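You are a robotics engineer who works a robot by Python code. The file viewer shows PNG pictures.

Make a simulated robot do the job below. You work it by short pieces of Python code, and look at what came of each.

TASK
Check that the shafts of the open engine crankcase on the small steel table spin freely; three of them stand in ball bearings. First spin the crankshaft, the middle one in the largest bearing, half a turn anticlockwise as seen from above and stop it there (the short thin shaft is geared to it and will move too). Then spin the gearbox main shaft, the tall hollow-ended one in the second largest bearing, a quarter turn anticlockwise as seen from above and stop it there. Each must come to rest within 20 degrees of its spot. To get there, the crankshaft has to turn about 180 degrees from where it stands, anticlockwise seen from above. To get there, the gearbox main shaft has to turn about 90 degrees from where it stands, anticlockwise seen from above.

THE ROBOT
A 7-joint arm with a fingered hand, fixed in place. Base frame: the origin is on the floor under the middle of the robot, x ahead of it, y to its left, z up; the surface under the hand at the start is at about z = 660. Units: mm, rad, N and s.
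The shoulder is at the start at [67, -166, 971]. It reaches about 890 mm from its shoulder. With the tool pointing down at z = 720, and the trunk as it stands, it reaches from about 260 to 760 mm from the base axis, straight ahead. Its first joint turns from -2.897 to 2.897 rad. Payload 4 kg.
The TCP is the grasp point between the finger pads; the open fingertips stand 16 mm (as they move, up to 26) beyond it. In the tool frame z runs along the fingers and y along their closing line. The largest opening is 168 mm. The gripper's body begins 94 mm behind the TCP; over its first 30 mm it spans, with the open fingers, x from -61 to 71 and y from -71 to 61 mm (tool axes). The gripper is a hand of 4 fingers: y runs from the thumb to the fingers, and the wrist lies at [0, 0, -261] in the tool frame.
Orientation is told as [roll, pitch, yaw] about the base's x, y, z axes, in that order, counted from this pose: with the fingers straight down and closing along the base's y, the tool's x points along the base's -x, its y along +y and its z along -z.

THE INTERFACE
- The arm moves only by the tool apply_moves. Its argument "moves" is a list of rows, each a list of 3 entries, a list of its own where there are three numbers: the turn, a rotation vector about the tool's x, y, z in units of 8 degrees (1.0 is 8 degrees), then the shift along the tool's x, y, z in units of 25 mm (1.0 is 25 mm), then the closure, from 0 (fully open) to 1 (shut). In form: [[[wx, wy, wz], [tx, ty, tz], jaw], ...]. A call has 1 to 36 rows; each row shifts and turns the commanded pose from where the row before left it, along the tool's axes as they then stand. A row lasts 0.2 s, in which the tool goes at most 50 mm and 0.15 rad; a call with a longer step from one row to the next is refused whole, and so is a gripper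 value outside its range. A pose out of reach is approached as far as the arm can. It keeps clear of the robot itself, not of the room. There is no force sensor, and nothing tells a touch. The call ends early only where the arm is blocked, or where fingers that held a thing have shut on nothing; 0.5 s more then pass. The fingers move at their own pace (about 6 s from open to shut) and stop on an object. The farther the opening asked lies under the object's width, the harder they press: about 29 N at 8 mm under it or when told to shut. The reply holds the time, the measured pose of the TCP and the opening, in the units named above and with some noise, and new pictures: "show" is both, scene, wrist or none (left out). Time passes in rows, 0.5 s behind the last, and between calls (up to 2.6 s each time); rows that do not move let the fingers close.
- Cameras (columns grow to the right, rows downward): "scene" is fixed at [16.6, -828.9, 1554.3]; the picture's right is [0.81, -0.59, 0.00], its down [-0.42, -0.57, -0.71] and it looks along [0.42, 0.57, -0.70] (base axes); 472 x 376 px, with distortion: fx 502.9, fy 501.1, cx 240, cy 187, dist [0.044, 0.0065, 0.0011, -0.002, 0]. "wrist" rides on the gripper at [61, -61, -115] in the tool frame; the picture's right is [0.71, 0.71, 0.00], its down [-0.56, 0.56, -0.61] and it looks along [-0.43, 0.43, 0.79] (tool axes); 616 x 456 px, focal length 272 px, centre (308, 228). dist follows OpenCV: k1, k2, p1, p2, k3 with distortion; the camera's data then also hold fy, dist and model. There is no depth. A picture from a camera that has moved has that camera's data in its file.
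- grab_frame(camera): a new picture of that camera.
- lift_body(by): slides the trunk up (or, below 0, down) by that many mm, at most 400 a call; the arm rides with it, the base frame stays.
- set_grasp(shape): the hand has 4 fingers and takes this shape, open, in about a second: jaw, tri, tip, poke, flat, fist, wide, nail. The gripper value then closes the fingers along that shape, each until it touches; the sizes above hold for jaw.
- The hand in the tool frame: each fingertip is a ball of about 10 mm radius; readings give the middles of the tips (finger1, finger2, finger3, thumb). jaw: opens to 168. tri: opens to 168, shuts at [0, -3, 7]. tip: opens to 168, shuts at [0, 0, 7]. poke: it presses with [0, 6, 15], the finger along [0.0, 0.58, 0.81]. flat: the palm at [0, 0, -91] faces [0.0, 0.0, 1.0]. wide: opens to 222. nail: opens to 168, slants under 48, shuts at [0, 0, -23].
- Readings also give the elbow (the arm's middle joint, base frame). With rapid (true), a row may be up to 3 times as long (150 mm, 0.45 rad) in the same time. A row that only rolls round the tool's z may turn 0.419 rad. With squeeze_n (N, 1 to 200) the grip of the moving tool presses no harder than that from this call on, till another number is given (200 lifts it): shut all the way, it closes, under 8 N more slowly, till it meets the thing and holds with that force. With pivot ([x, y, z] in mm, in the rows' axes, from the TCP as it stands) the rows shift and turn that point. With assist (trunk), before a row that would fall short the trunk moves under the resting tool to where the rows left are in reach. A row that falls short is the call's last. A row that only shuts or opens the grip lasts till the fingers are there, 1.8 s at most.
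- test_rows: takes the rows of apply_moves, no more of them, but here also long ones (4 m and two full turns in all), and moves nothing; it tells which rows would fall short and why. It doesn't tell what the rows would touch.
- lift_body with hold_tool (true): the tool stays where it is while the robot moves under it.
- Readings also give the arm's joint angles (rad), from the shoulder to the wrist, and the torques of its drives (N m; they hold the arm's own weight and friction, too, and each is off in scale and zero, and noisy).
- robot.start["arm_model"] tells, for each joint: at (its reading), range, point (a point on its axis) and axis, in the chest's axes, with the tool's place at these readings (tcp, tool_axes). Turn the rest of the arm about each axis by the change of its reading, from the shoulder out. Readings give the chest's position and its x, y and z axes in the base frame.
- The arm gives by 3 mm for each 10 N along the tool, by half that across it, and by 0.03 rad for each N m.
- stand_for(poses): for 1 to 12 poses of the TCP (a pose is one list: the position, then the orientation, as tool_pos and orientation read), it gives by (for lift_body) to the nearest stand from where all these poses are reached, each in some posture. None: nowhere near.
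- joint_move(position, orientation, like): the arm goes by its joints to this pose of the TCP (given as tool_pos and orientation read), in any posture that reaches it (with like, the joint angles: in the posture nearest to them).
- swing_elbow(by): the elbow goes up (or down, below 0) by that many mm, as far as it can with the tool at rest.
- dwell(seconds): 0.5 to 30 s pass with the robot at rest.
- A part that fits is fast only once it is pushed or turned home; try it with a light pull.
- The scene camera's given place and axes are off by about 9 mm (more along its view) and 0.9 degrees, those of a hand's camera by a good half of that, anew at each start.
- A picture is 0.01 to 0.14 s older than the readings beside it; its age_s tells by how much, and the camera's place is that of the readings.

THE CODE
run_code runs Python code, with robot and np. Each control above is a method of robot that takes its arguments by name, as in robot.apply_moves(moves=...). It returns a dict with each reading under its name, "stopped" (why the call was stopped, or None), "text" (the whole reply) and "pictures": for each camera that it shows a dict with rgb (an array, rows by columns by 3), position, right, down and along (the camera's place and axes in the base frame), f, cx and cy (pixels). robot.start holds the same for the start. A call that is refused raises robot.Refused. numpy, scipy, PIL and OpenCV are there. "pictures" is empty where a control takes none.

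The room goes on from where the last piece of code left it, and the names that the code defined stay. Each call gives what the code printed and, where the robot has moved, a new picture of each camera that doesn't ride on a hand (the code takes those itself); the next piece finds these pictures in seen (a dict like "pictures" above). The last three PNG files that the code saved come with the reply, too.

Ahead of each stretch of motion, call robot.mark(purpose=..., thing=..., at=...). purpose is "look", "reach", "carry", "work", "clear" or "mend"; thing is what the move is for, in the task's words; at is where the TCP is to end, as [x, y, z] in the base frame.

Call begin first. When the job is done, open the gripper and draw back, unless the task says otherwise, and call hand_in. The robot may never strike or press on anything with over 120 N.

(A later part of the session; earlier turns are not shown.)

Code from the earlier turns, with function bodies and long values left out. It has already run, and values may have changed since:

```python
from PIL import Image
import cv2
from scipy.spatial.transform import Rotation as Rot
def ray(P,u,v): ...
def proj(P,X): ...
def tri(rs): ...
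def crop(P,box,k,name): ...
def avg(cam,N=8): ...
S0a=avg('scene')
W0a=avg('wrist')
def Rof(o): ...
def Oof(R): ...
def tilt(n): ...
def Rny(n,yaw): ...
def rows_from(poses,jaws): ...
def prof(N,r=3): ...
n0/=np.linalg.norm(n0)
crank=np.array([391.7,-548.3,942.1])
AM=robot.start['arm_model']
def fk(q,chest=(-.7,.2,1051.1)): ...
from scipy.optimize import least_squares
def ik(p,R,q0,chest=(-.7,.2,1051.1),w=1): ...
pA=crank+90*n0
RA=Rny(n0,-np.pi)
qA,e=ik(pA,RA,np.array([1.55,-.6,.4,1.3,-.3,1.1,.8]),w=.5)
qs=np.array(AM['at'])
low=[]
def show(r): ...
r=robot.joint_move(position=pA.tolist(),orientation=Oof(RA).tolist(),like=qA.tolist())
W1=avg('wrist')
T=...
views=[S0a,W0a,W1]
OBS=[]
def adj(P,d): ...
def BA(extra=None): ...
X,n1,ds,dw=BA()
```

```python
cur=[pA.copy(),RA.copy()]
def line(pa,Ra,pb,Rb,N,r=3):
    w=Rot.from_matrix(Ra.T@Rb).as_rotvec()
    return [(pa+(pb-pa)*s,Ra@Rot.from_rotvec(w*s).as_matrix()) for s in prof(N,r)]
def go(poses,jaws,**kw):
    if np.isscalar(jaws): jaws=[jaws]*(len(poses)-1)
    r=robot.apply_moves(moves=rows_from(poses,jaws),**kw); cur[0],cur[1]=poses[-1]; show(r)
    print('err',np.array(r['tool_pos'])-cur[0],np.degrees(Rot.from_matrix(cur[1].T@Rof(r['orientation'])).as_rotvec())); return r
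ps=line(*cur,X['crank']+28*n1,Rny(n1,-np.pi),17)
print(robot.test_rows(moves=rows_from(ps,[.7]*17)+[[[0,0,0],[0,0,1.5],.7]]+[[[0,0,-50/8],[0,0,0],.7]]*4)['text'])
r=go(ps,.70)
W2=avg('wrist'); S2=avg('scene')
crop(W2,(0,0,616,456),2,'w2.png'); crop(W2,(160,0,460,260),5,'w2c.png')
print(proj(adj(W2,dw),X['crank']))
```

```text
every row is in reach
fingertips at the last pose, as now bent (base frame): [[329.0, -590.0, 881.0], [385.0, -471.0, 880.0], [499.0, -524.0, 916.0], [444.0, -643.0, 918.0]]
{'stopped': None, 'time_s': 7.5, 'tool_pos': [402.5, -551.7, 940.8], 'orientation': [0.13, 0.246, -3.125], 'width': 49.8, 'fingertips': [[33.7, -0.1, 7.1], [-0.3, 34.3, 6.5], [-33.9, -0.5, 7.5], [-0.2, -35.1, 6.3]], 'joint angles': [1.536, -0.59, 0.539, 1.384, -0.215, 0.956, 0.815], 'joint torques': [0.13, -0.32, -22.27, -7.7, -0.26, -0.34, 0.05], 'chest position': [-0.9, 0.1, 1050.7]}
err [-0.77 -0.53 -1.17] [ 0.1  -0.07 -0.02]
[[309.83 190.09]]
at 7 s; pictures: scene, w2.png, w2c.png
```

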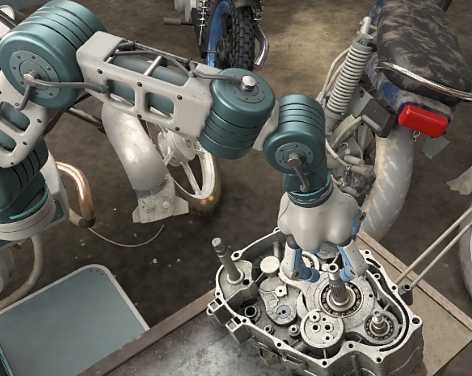

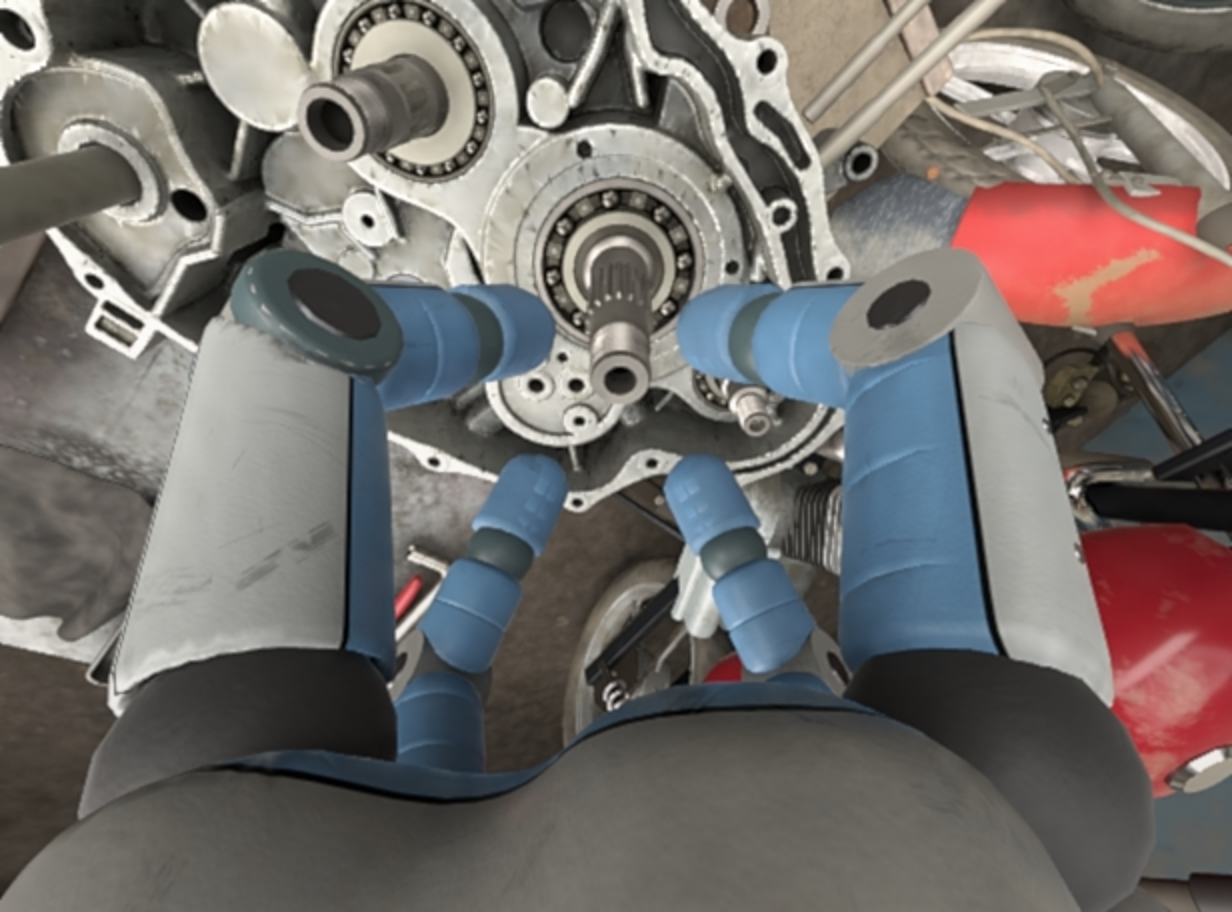

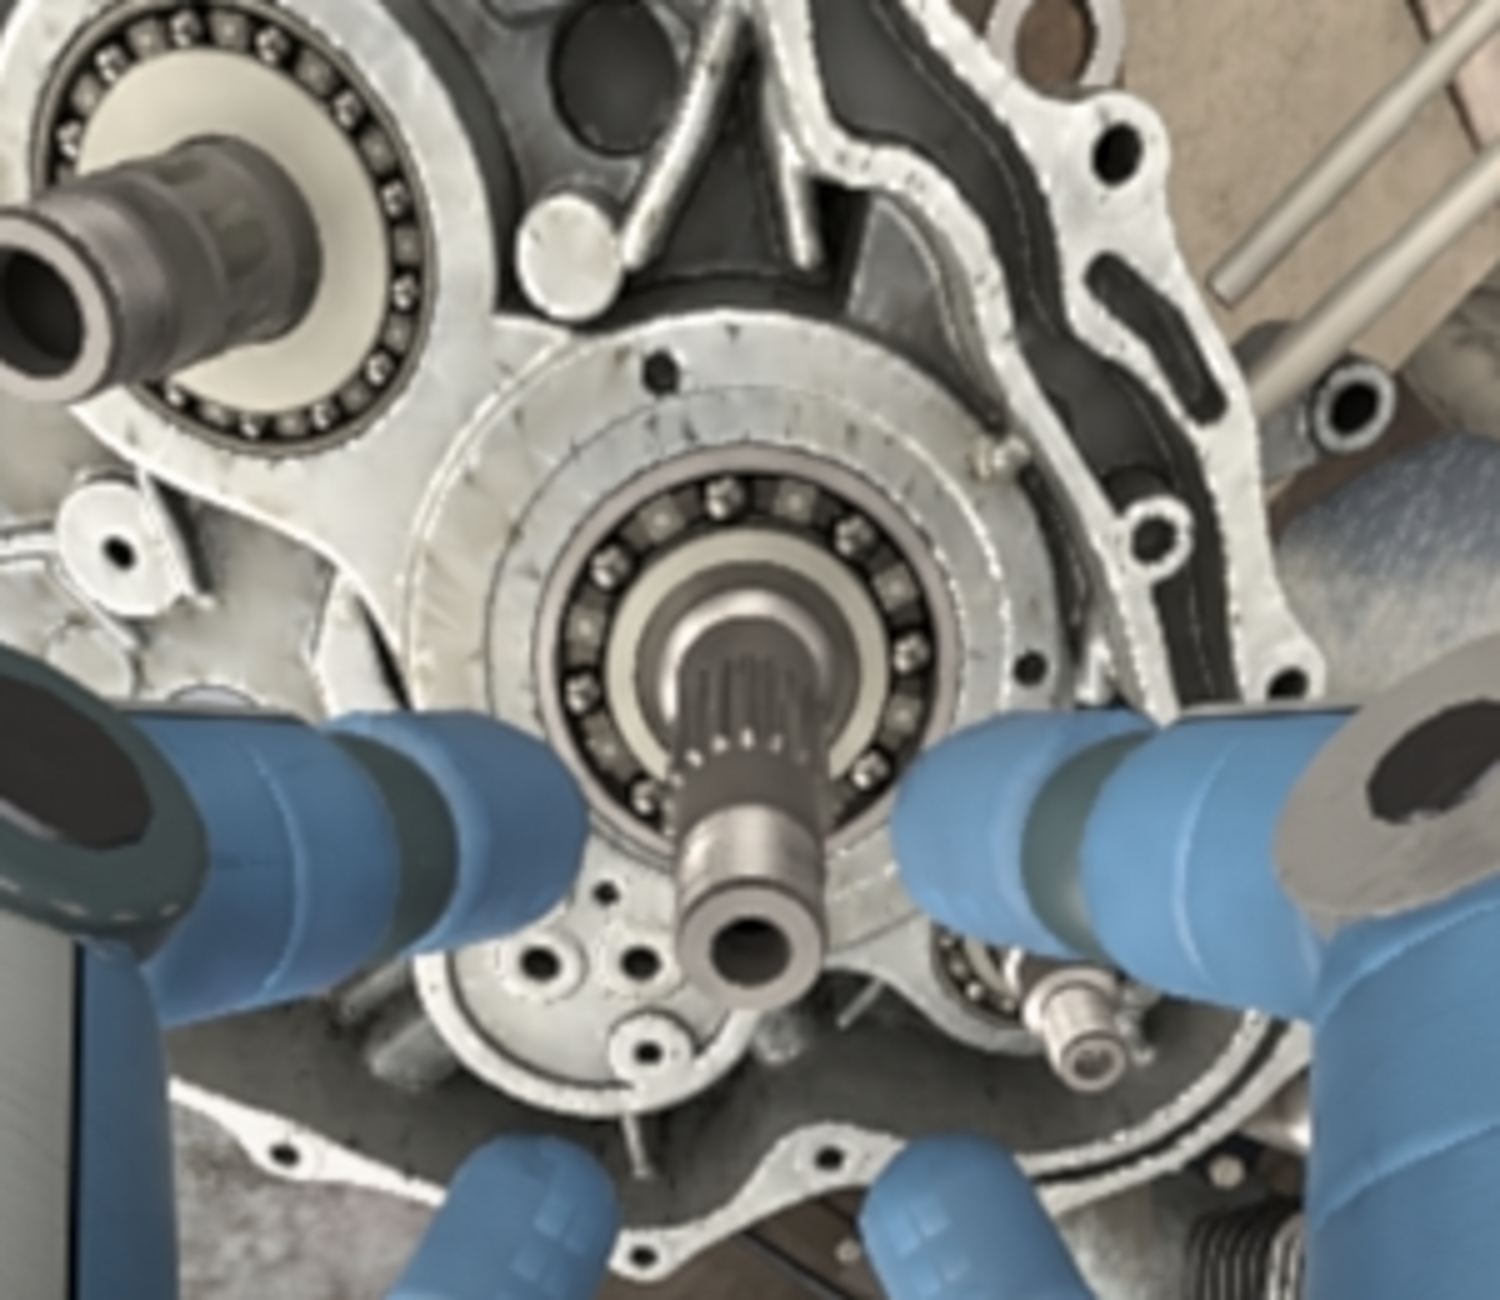

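```python
views.append(W2)
for k,a in {'crank':(750,949),'small':(1090,1060),'hex':(118,552),'p1':(539,963),'p2':(640,962),'p4':(604,892),'p5':(648,1051),'hole':(1030,667),'r6':(1153,538),'r12':(1118,152),'r7':(285,1154),'r8':(642,1255),'r9':(828,1156),'crank_base':(746,672),'main_base':(234,232)}.items(): OBS.append((3,k,a[0]/5+160-.5,a[1]/5-.5))
for k,a in {'main':(331,123),'h3':(189,205),'r2':(17,28),'r3':(93,281),'disc':(256,68)}.items(): OBS.append((3,k,a[0]/2-.5,a[1]/2-.5))
X,n1,ds,dw=BA()
r2=r; Rm=Rof(r['orientation']); tips=np.array(r['tool_pos'])+np.array(r['fingertips'])@Rm.T
Q=adj(W2,dw); uv=proj(Q,tips); print((uv+.5-[160,0])*5)
im=cv2.resize(W2['rgb'][100:300,200:420],None,fx=6,fy=6,interpolation=cv2.INTER_CUBIC)
for t_ in tips:
    d=t_-Q['position']; d/=np.linalg.norm(d); a=np.cross(d,[1,0,0]); a/=np.linalg.norm(a); b=np.cross(d,a)
    c=proj(Q,np.array([t_+10*(a*np.cos(u)+b*np.sin(u)) for u in np.linspace(0,6.28,40)]))
    cv2.polylines(im,[((c+.5-[200,100])*6).astype(np.int32)],True,(255,0,0),1)
Image.fromarray(im).save('o.png')
print('crank in tool',Rm.T@(X['crank']-r['tool_pos']),Rm.T@n1*100)
Qs=adj(S2,ds); im=cv2.resize(S2['rgb'][210:330,260:390],None,fx=9,fy=9,interpolation=cv2.INTER_CUBIC)
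for c in proj(Qs,tips): cv2.circle(im,tuple(int(v) for v in (c+.5-[260,210])*9),int(9*503*10/770),(255,0,0),1)
Image.fromarray(im).save('o2.png')
```

```text
rms 0.42315532617883544 ds [ 5.72  3.77 -7.15] [-0.47  0.56  0.59] dw [-0.04  1.32  1.72] [-0.46  0.11 -0.13] n [-24.32  12.64  96.17] [0.39 0.37] rim 634.1737190636699 [-0.09 -0.04  0.21  0.11 -0.63  0.38 -0.25  0.05 -0.3   0.11  0.22  0.09]
crank [ 410.44 -554.8   913.96] [0.94 0.78 3.76] h 74.8
main [ 409.1  -460.09  879.3 ] [0.79 0.6  3.84] h 53.8
small [ 427.25 -639.13  876.82] [1.29 1.08 3.83] h 24.4
kick [ 303.28 -391.6   897.46] [0.83 0.65 3.8 ] h 105.7
crank_base [ 433.95 -566.95  820.99] [1.1  0.94 4.27] h -21.8
main_base [ 427.56 -469.46  806.58] [0.97 0.74 4.37] h -21.8
[[ 990.01  857.69]
 [ 946.48 1227.8 ]
 [ 544.32 1216.4 ]
 [ 492.93  853.1 ]]
crank in tool [ 1.12 -0.42 28.14] [   0.04   -0.08 -100.  ]
at 7 s; pictures: o.png, o2.png
```

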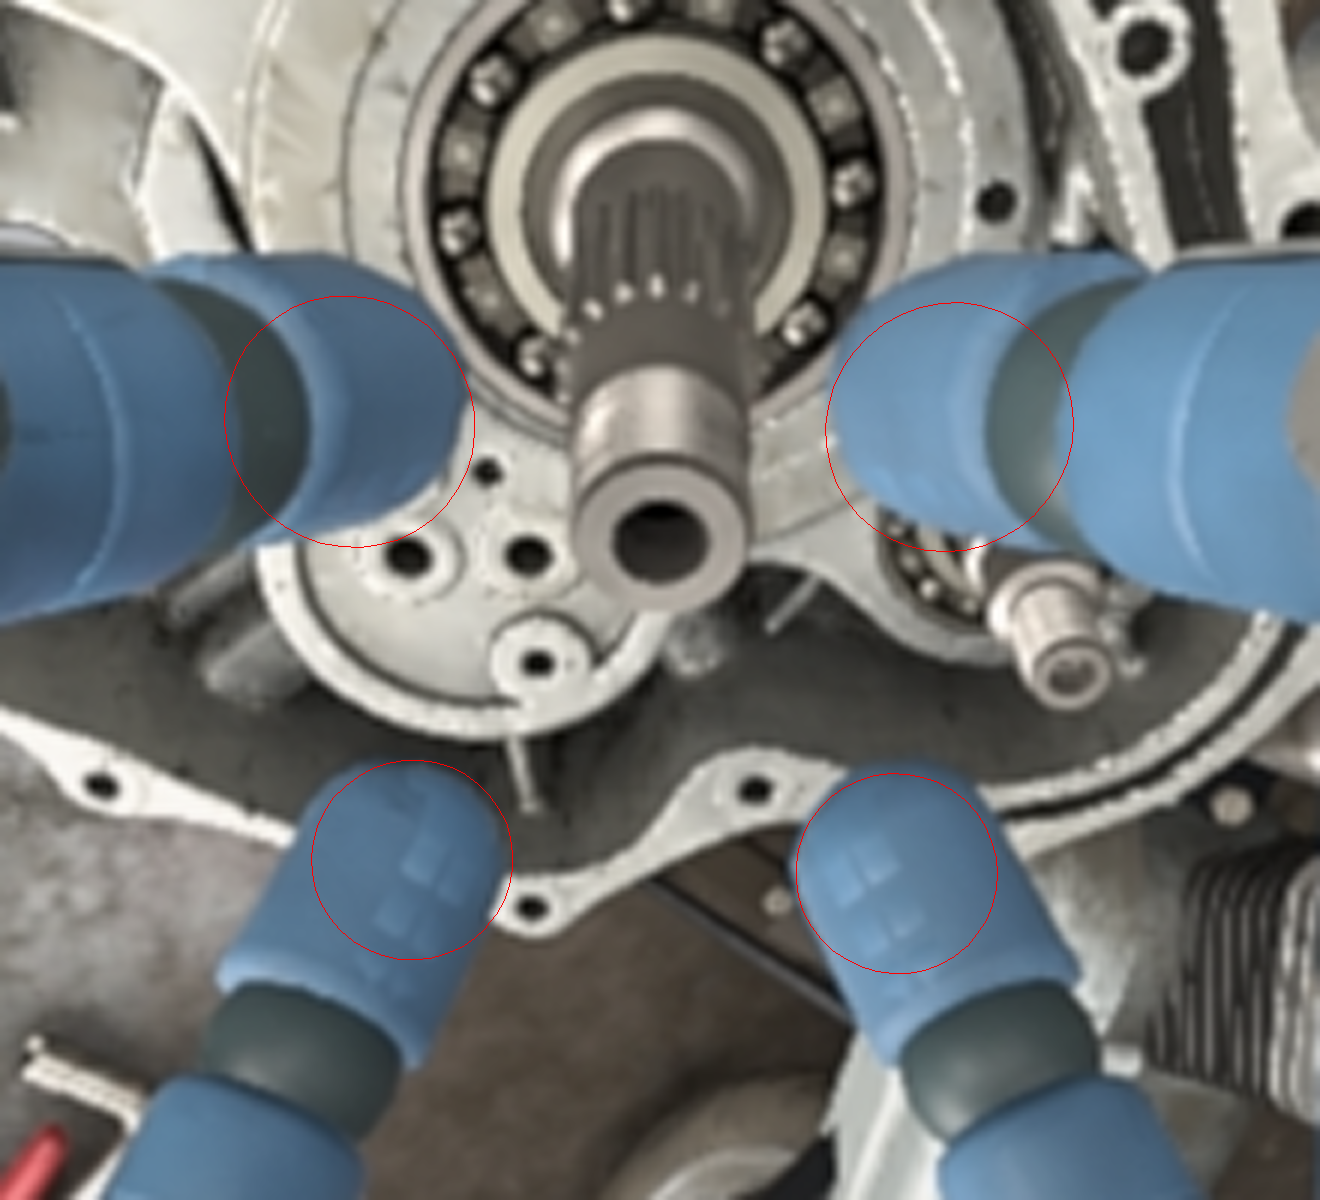

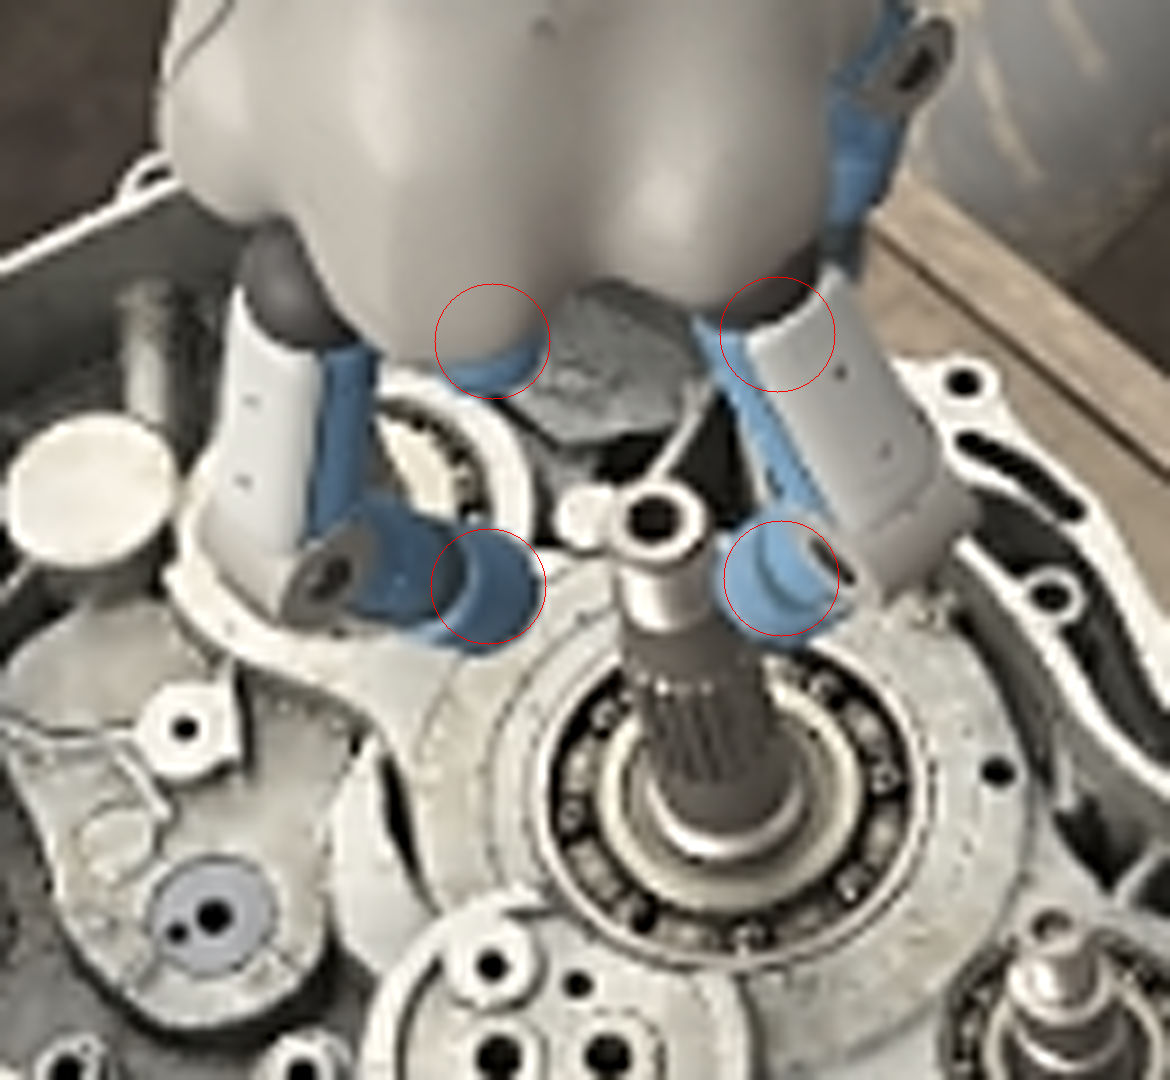

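```python
G=X['crank']-3*n1+np.array([.3,.3,0])
ps=line(*cur,G,Rny(n1,-np.pi),6,2)
ps+= [ps[-1]]*2
r=go(ps,[.72,.75,.78,.81,.83,.85,1,1])
W3=avg('wrist'); S3=avg('scene'); r3=r
crop(W3,(208,80,408,290),6,'w3c.png'); crop(S3,(260,210,400,345),8,'s3c.png')
```

```text
{'stopped': None, 'time_s': 9.3, 'tool_pos': [410.3, -555.1, 911.7], 'orientation': [0.135, 0.247, -3.125], 'width': 29.2, 'fingertips': [[15.7, 0.3, 3.1], [0.1, 16.9, 2.7], [-16.2, 0.2, 2.8], [-0.6, -16.5, 1.4]], 'joint angles': [1.522, -0.586, 0.599, 1.398, -0.19, 0.883, 0.796], 'joint torques': [-1.03, -0.79, -21.64, -6.76, -0.54, 0.1, 0.08], 'chest position': [-0.8, -0.1, 1050.7]}
err [-1.17 -0.22  0.62] [-0.24  0.08 -0.01]
at 9 s; pictures: scene, w3c.png, s3c.png
```

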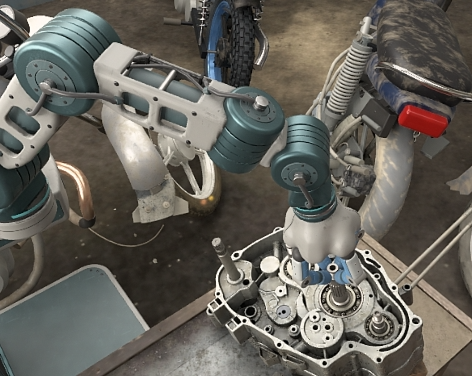

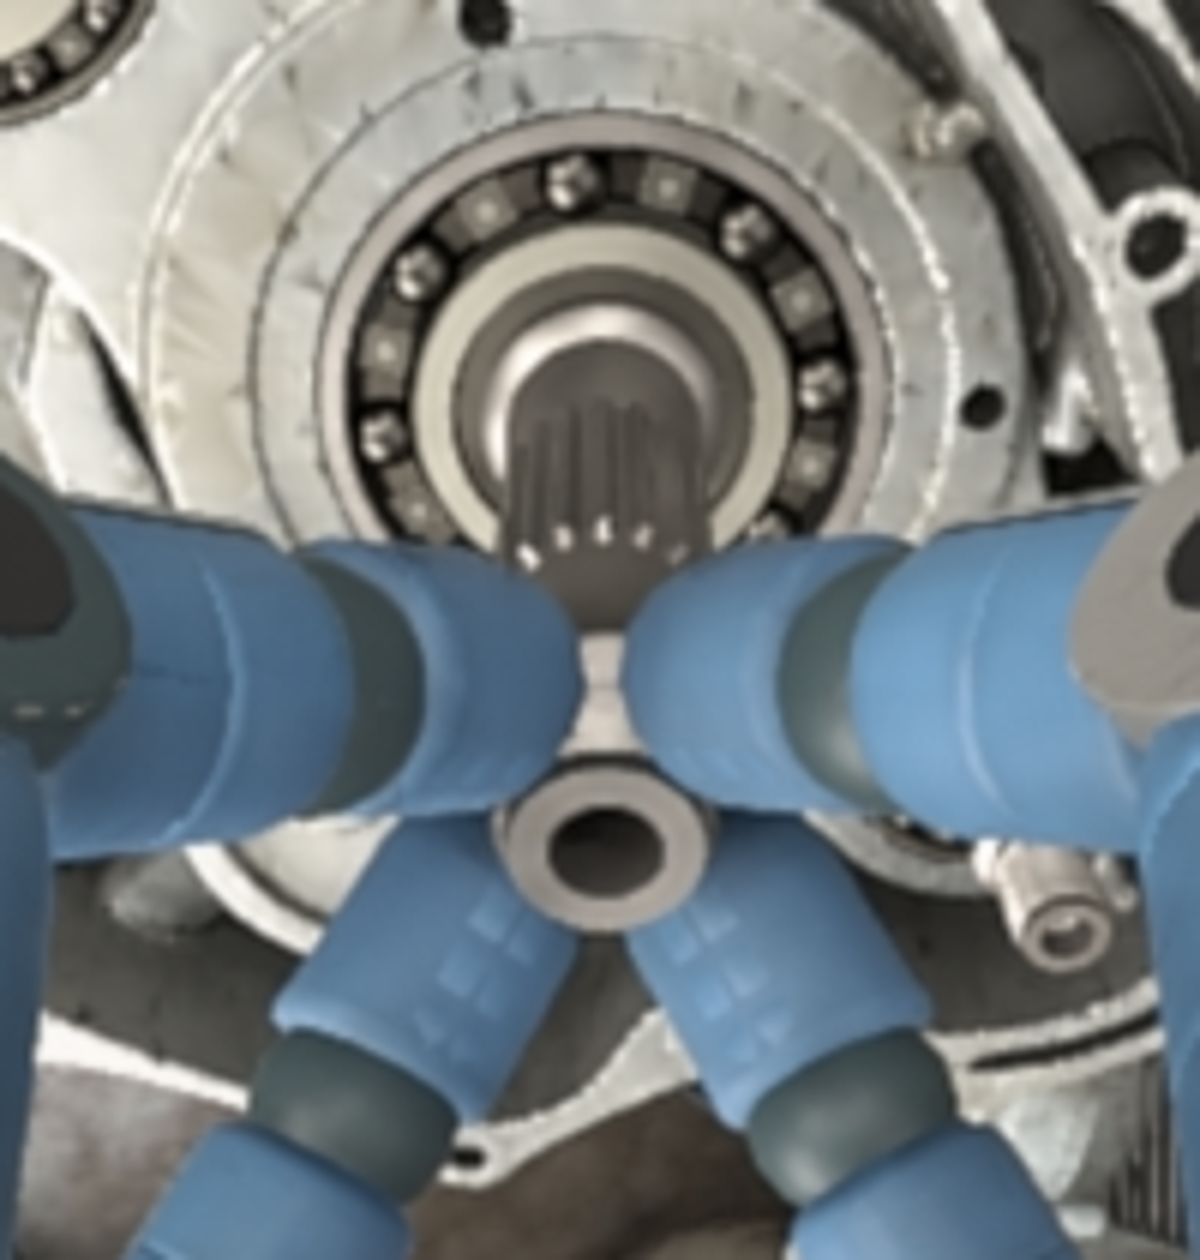

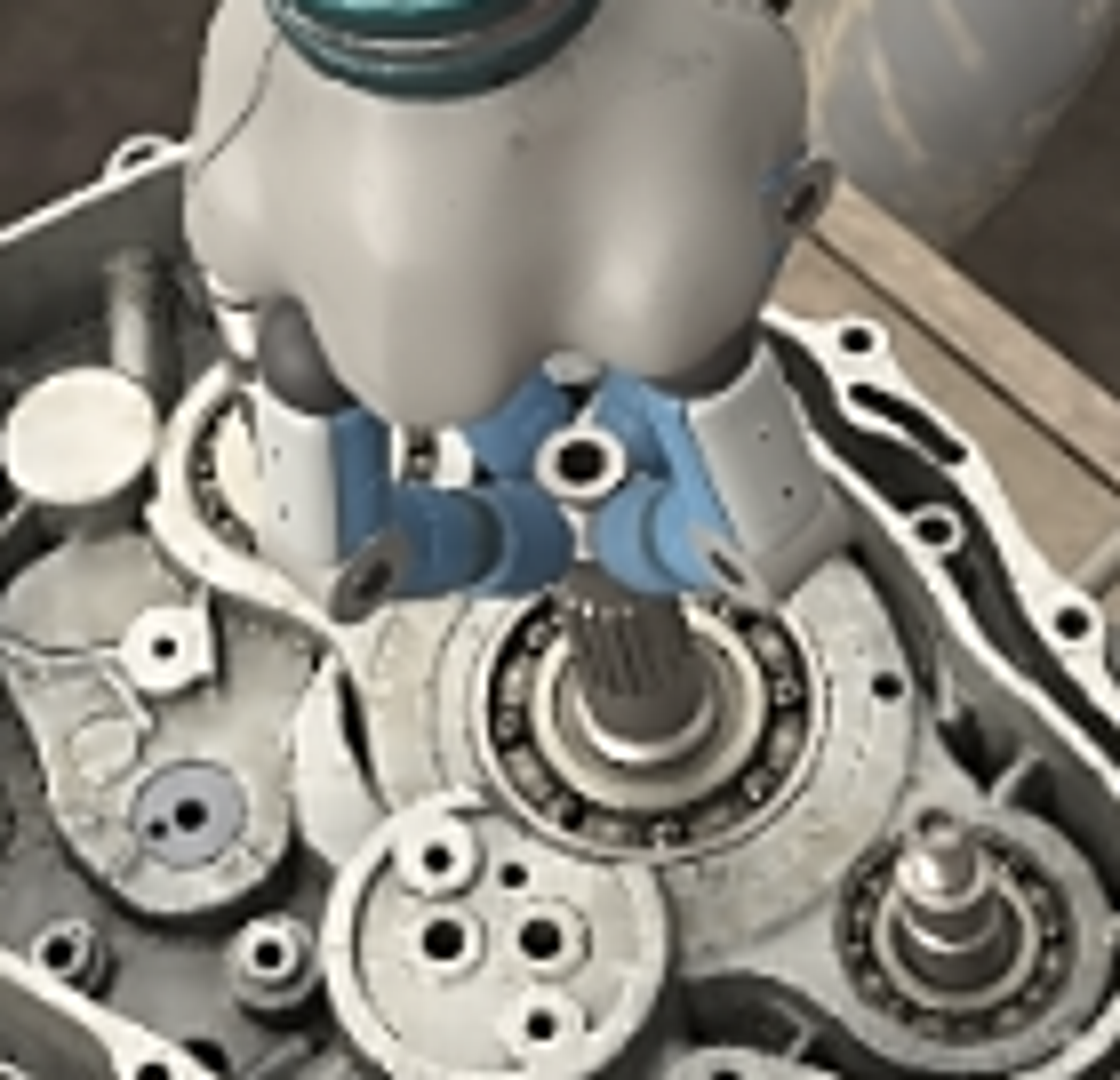

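```python
robot.mark(purpose='work',thing='crankshaft',at=G.tolist())
def turn(p,n,y0,y1,N,r=2): return [(p,Rny(n,y0+(y1-y0)*s)) for s in prof(N,r)]
r=go(turn(G,n1,-np.pi,-np.pi+np.radians(50),7),1)
W4=avg('wrist'); S4=avg('scene'); r4=r
crop(W4,(208,80,408,290),6,'w4c.png'); crop(S4,(260,210,400,345),8,'s4c.png')
```

```text
{'stopped': None, 'time_s': 11.0, 'tool_pos': [410.1, -555.3, 911.6], 'orientation': [0.27, 0.058, -2.266], 'width': 29.2, 'fingertips': [[15.7, 0.3, 3.1], [-0.8, 16.7, 2.3], [-16.2, 0.2, 2.8], [-0.6, -16.5, 1.4]], 'joint angles': [1.607, -0.698, 0.641, 1.33, -0.182, 0.911, -0.049], 'joint torques': [-1.69, -1.24, -23.28, -8.0, -0.6, -0.6, -0.07], 'chest position': [-1.0, 0.2, 1051.5]}
err [-1.37 -0.42  0.52] [ 0.06 -0.16  0.26]
at 11 s; pictures: scene, w4c.png, s4c.png
```

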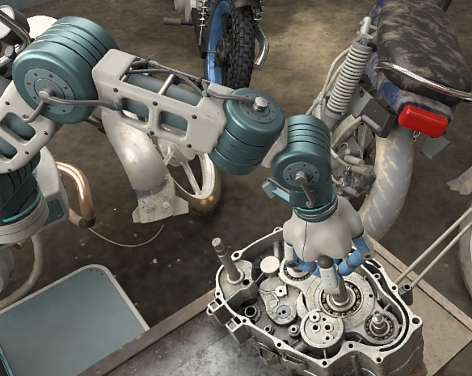

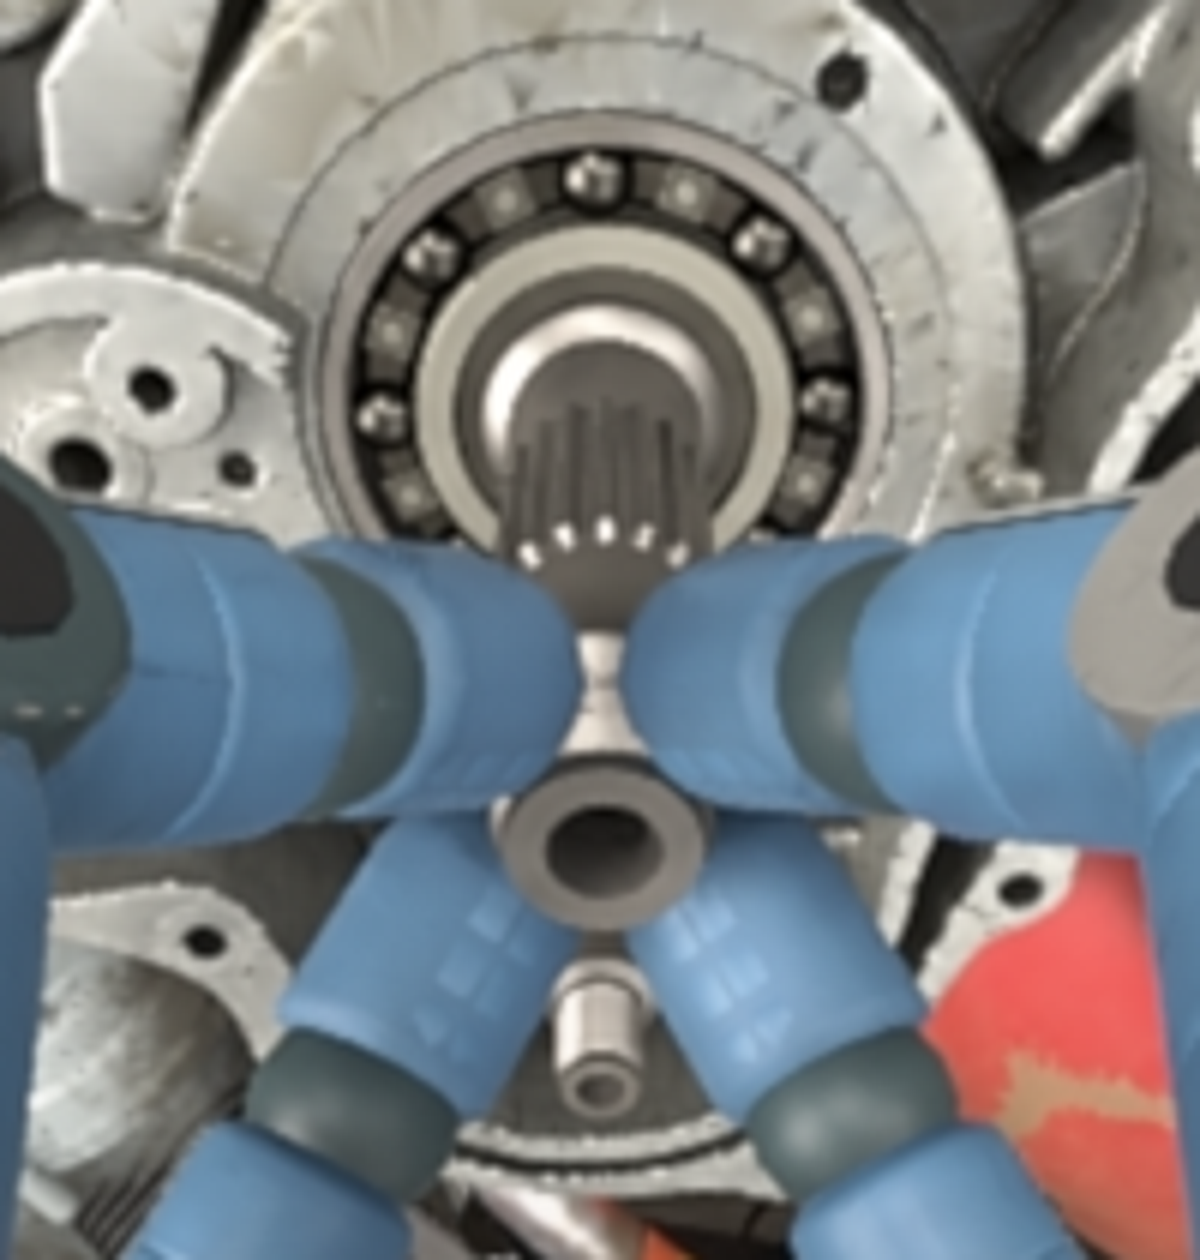

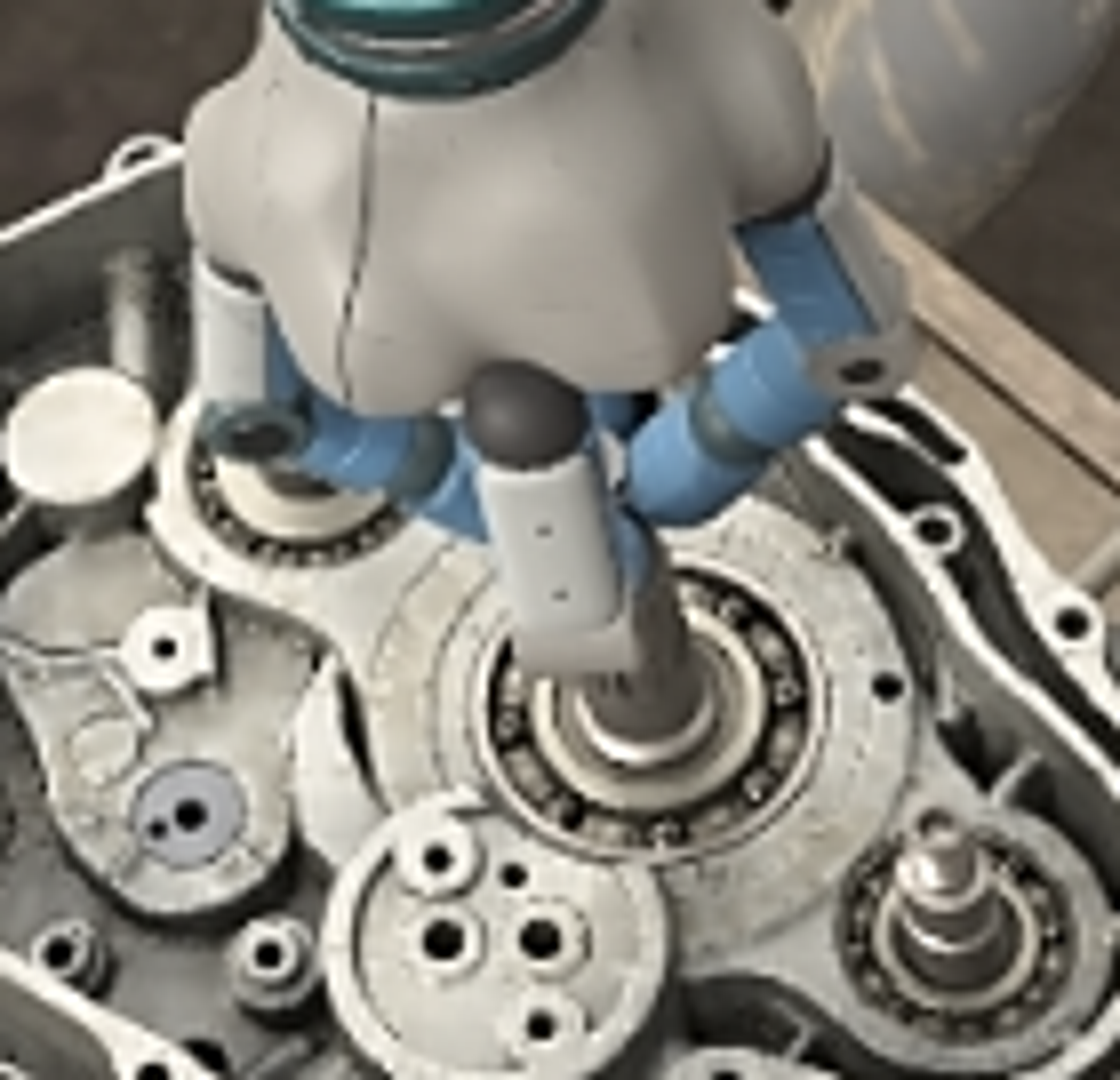

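```python
r=go(turn(G,n1,-np.pi+np.radians(50),0.005,14),1)
W5=avg('wrist'); S5=avg('scene'); r5=r
crop(W5,(0,0,616,456),2,'w5.png')
def strip(Ws,box,k,name): Image.fromarray(np.hstack([np.array(Image.fromarray(P['rgb']).crop(box).resize(((box[2]-box[0])*k,(box[3]-box[1])*k),Image.BICUBIC)) for P in Ws])).save(name)
strip([W3,W4,W5],(278,110,340,240),8,'st.png')
```

```text
{'stopped': None, 'time_s': 14.3, 'tool_pos': [410.7, -555.2, 911.7], 'orientation': [-0.132, -0.244, 0.017], 'width': 29.2, 'fingertips': [[15.7, 0.3, 3.1], [-0.8, 16.7, 2.3], [-16.2, 0.2, 2.8], [0.1, -15.9, 3.0]], 'joint angles': [1.731, -0.852, 0.703, 1.22, -0.183, 0.953, -2.288], 'joint torques': [-2.11, -1.49, -23.44, -6.87, -0.79, -0.03, 0.0], 'chest position': [-0.9, -0.2, 1050.9]}
err [-0.77 -0.32  0.62] [0.06 0.09 0.23]
at 14 s; pictures: scene, w5.png, st.png
```

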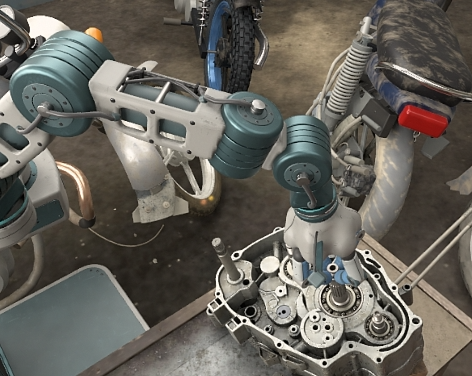

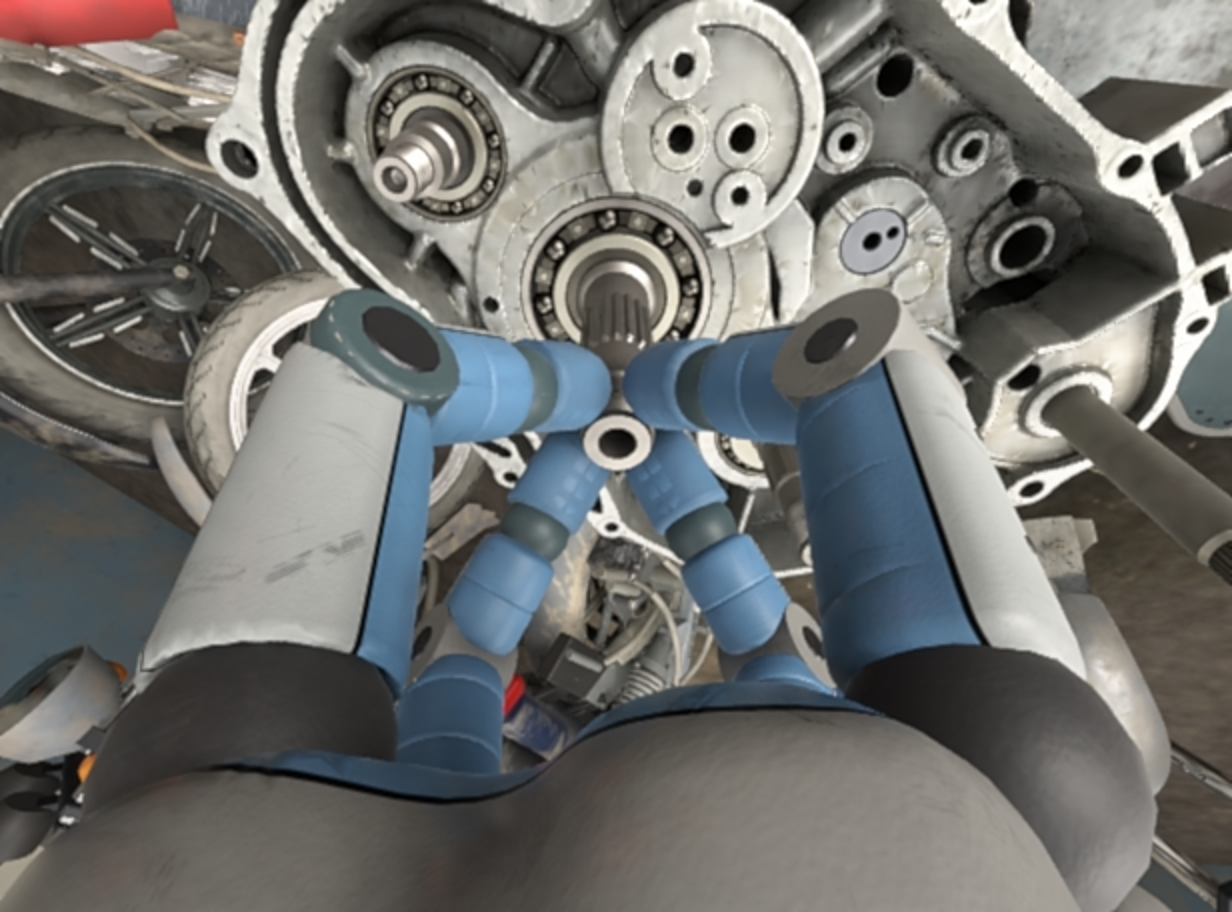

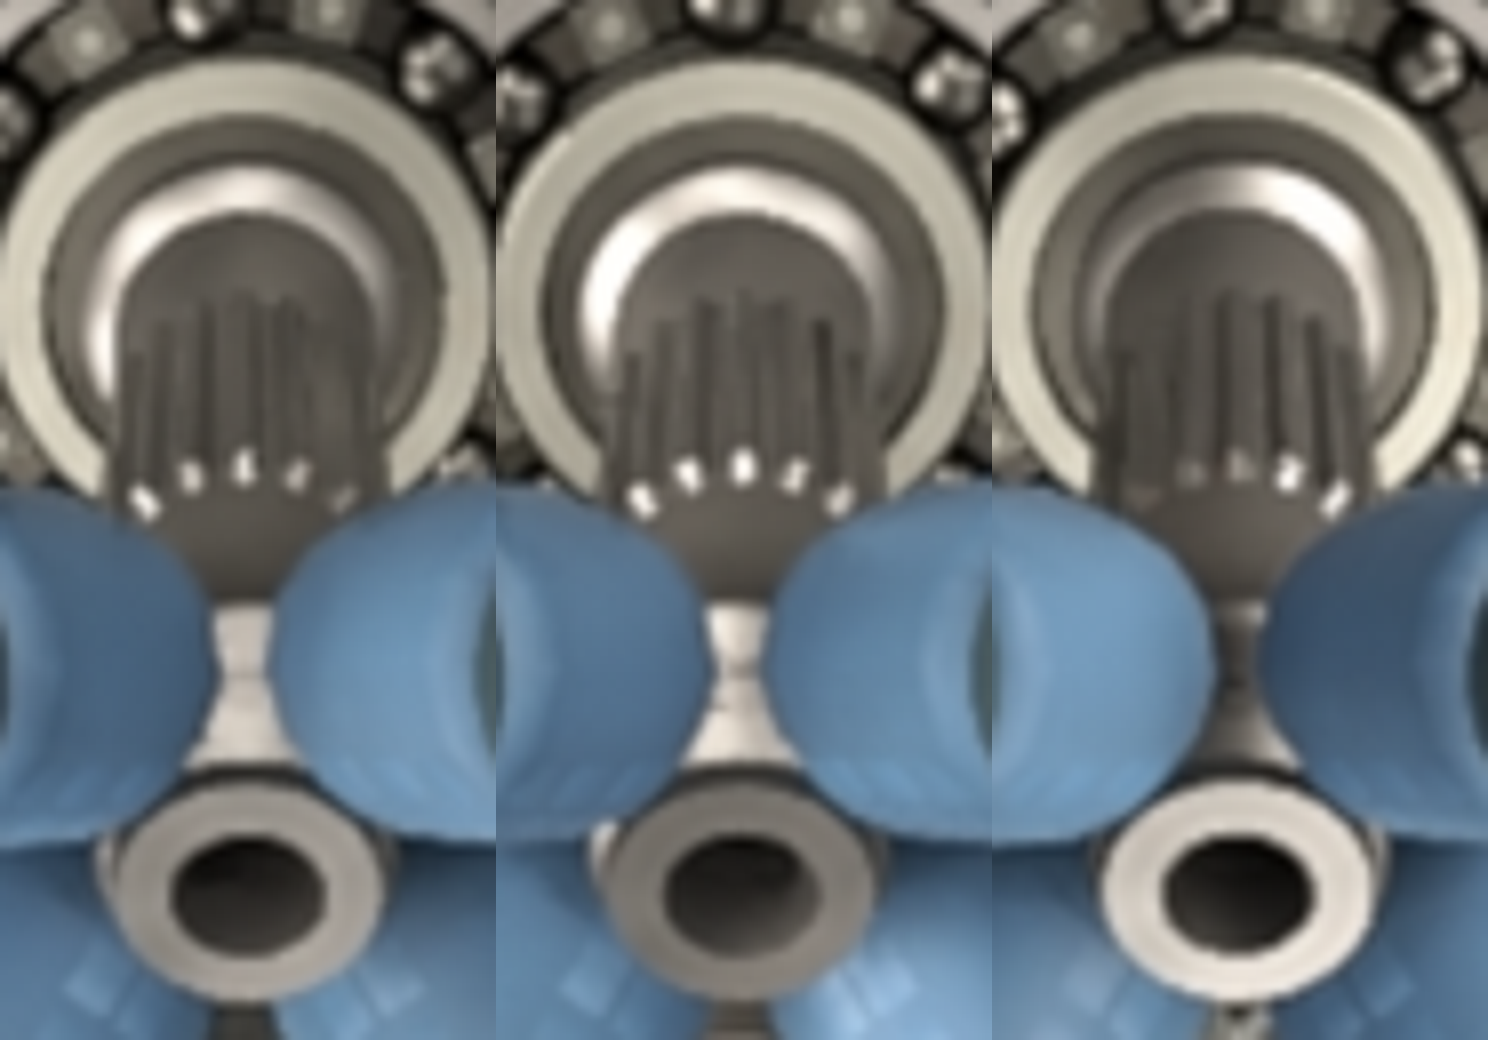

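```python
views.append(W5)
for k,a in {'crank':(618,443),'small':(394,180),'p1':(742,138),'p2':(681,138),'p3':(739,195),'p4':(695,188),'p5':(683,65),'hole':(491,304),'b1':(847,142),'b2':(969,149),'b3':(1023,247),'blue':(872,241),'blue2':(892,233),'r4':(1130,167),'r3':(1199,326),'r2':(1033,490),'h3':(1024,377),'r11':(238,160),'r1':(610,527)}.items(): OBS.append((4,k,a[0]/2-.5,a[1]/2-.5))
Gm=np.mean([r3['tool_pos'],r4['tool_pos'],r5['tool_pos']],0)
X2_,n2,ds2,dw2=BA(lambda dw,X,n: np.cross(X['crank']-Gm,n)/.4)
print('crank top along tool z',(Gm-X2_['crank'])@n2, 'axis change deg',np.degrees(np.arccos(n1@n2)))
for k in('kick','crank'):
    d=X2_[k]-X2_['main']; print(k,'above main',d@n2,'radial',np.linalg.norm(np.cross(d,n2)))
# outer knuckle edge of finger1 (in plane y=-12 of the tool), at 50 mm opening and gripping
for P,rr,uv in((W2,r2,(975,262)),(W2,r2,(990,290)),(W5,r5,(897,305))):
    o,d=ray(adj(P,dw2),uv[0]/2,uv[1]/2); Rm=Rof(rr['orientation']); o=Rm.T@(o-rr['tool_pos']); d=Rm.T@d
    print([o+d*(y-o[1])/d[1] for y in(-12,0)])
strip([S0a,S4,S5],(315,275,395,345),6,'st.png')
```

```text
rms 10.099277034801284 ds [ 4.5   1.91 -8.3 ] [-0.59  0.69  0.82] dw [0.53 1.47 2.14] [-0.46 -0.02 -0.03] n [-23.92  12.73  96.26] [0.38 0.32] rim 635.1268724373779 [-10.6   -0.09   0.49   0.1    0.06   0.48  -0.23   0.08  -0.28   0.05   0.12   0.05]
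crank [ 410.2  -555.37  913.08] [0.78 0.44 3.01] h 75.0
main [ 409.16 -460.42  878.83] [0.76 0.4  3.23] h 54.3
small [ 427.01 -639.74  876.31] [0.97 0.65 3.07] h 24.8
kick [ 303.37 -391.62  897.33] [0.76 0.65 3.21] h 106.2
crank_base [ 433.56 -567.7   819.48] [0.95 0.69 3.63] h -22.3
main_base [ 427.45 -469.88  805.66] [0.96 0.56 3.81] h -21.7
crank top along tool z -1.373336223506515 axis change deg 0.23665077070330004
kick above main 51.87564335403349 radial 116.51252692416107
crank above main 20.635213653283536 radial 98.80992925726758
[array([ 74.83, -12.  , -46.85]), array([ 78.66,   0.  , -29.81])]
[array([ 73.28, -12.  , -53.2 ]), array([ 76.73,   0.  , -37.76])]
[array([ 65.22, -12.  , -42.43]), array([ 66.73,   0.  , -24.92])]
at 14 s; pictures: st.png
```

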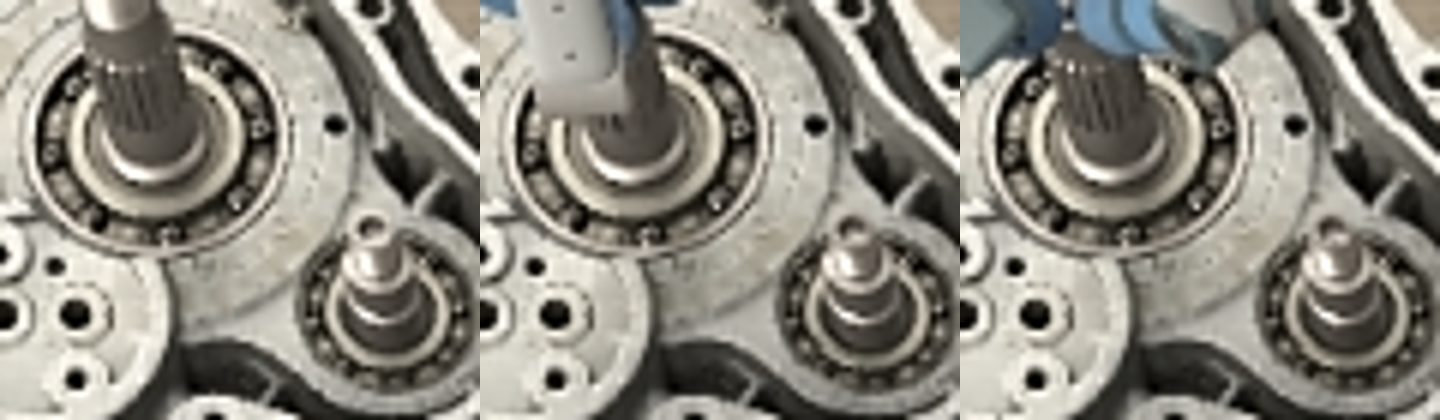

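```python
OBS[:]=[o for o in OBS if not(o[0]==4 and o[1]=='r1')]
X2_,n2,ds2,dw2=BA(lambda dw,X,n: np.cross(X['crank']-Gm,n)/.4)
up=G+30*n1
robot.mark(purpose='clear',thing='crankshaft',at=up.tolist())
ps=[tuple(cur)]+line(*cur,up,cur[1],4,2)
r=go(ps,.74); r6=r
W6=avg('wrist'); S6=avg('scene')
strip([W2,W6],(270,100,350,210),9,'st.png')
```

```text
rms 0.5049359745500613 ds [ 5.31  4.61 -8.82] [-0.41  0.6   0.68] dw [0.42 2.07 2.12] [-0.37  0.   -0.04] n [-24.35  12.46  96.19] [0.37 0.31] rim 634.9153568757474 [-0.1  -0.06  0.38  0.04 -0.31  0.33 -0.18 -0.   -0.4   0.06  0.18  0.05]
crank [ 410.07 -555.31  913.56] [0.82 0.45 3.18] h 74.7
main [ 408.92 -460.47  879.19] [0.79 0.41 3.38] h 53.8
small [ 426.95 -639.59  876.77] [1.01 0.67 3.23] h 24.7
kick [ 303.05 -391.77  897.49] [0.78 0.64 3.38] h 105.7
crank_base [ 433.65 -567.34  820.53] [1.   0.67 3.74] h -22.0
main_base [ 427.46 -469.74  806.25] [0.97 0.55 3.92] h -22.1
{'stopped': None, 'time_s': 16.5, 'tool_pos': [405.7, -550.8, 939.1], 'orientation': [-0.129, -0.243, 0.021], 'width': 43.9, 'fingertips': [[31.5, -0.3, 5.9], [0.3, 31.8, 7.4], [-30.7, 0.5, 6.6], [-0.3, -31.0, 6.4]], 'joint angles': [1.756, -0.874, 0.663, 1.192, -0.208, 1.025, -2.264], 'joint torques': [-0.42, 0.07, -23.31, -8.5, -0.25, -0.23, 0.0], 'chest position': [-0.7, 0.1, 1051.1]}
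err [ 1.52  0.28 -0.83] [-0.16  0.11 -0.  ]
at 16 s; pictures: scene, st.png
```

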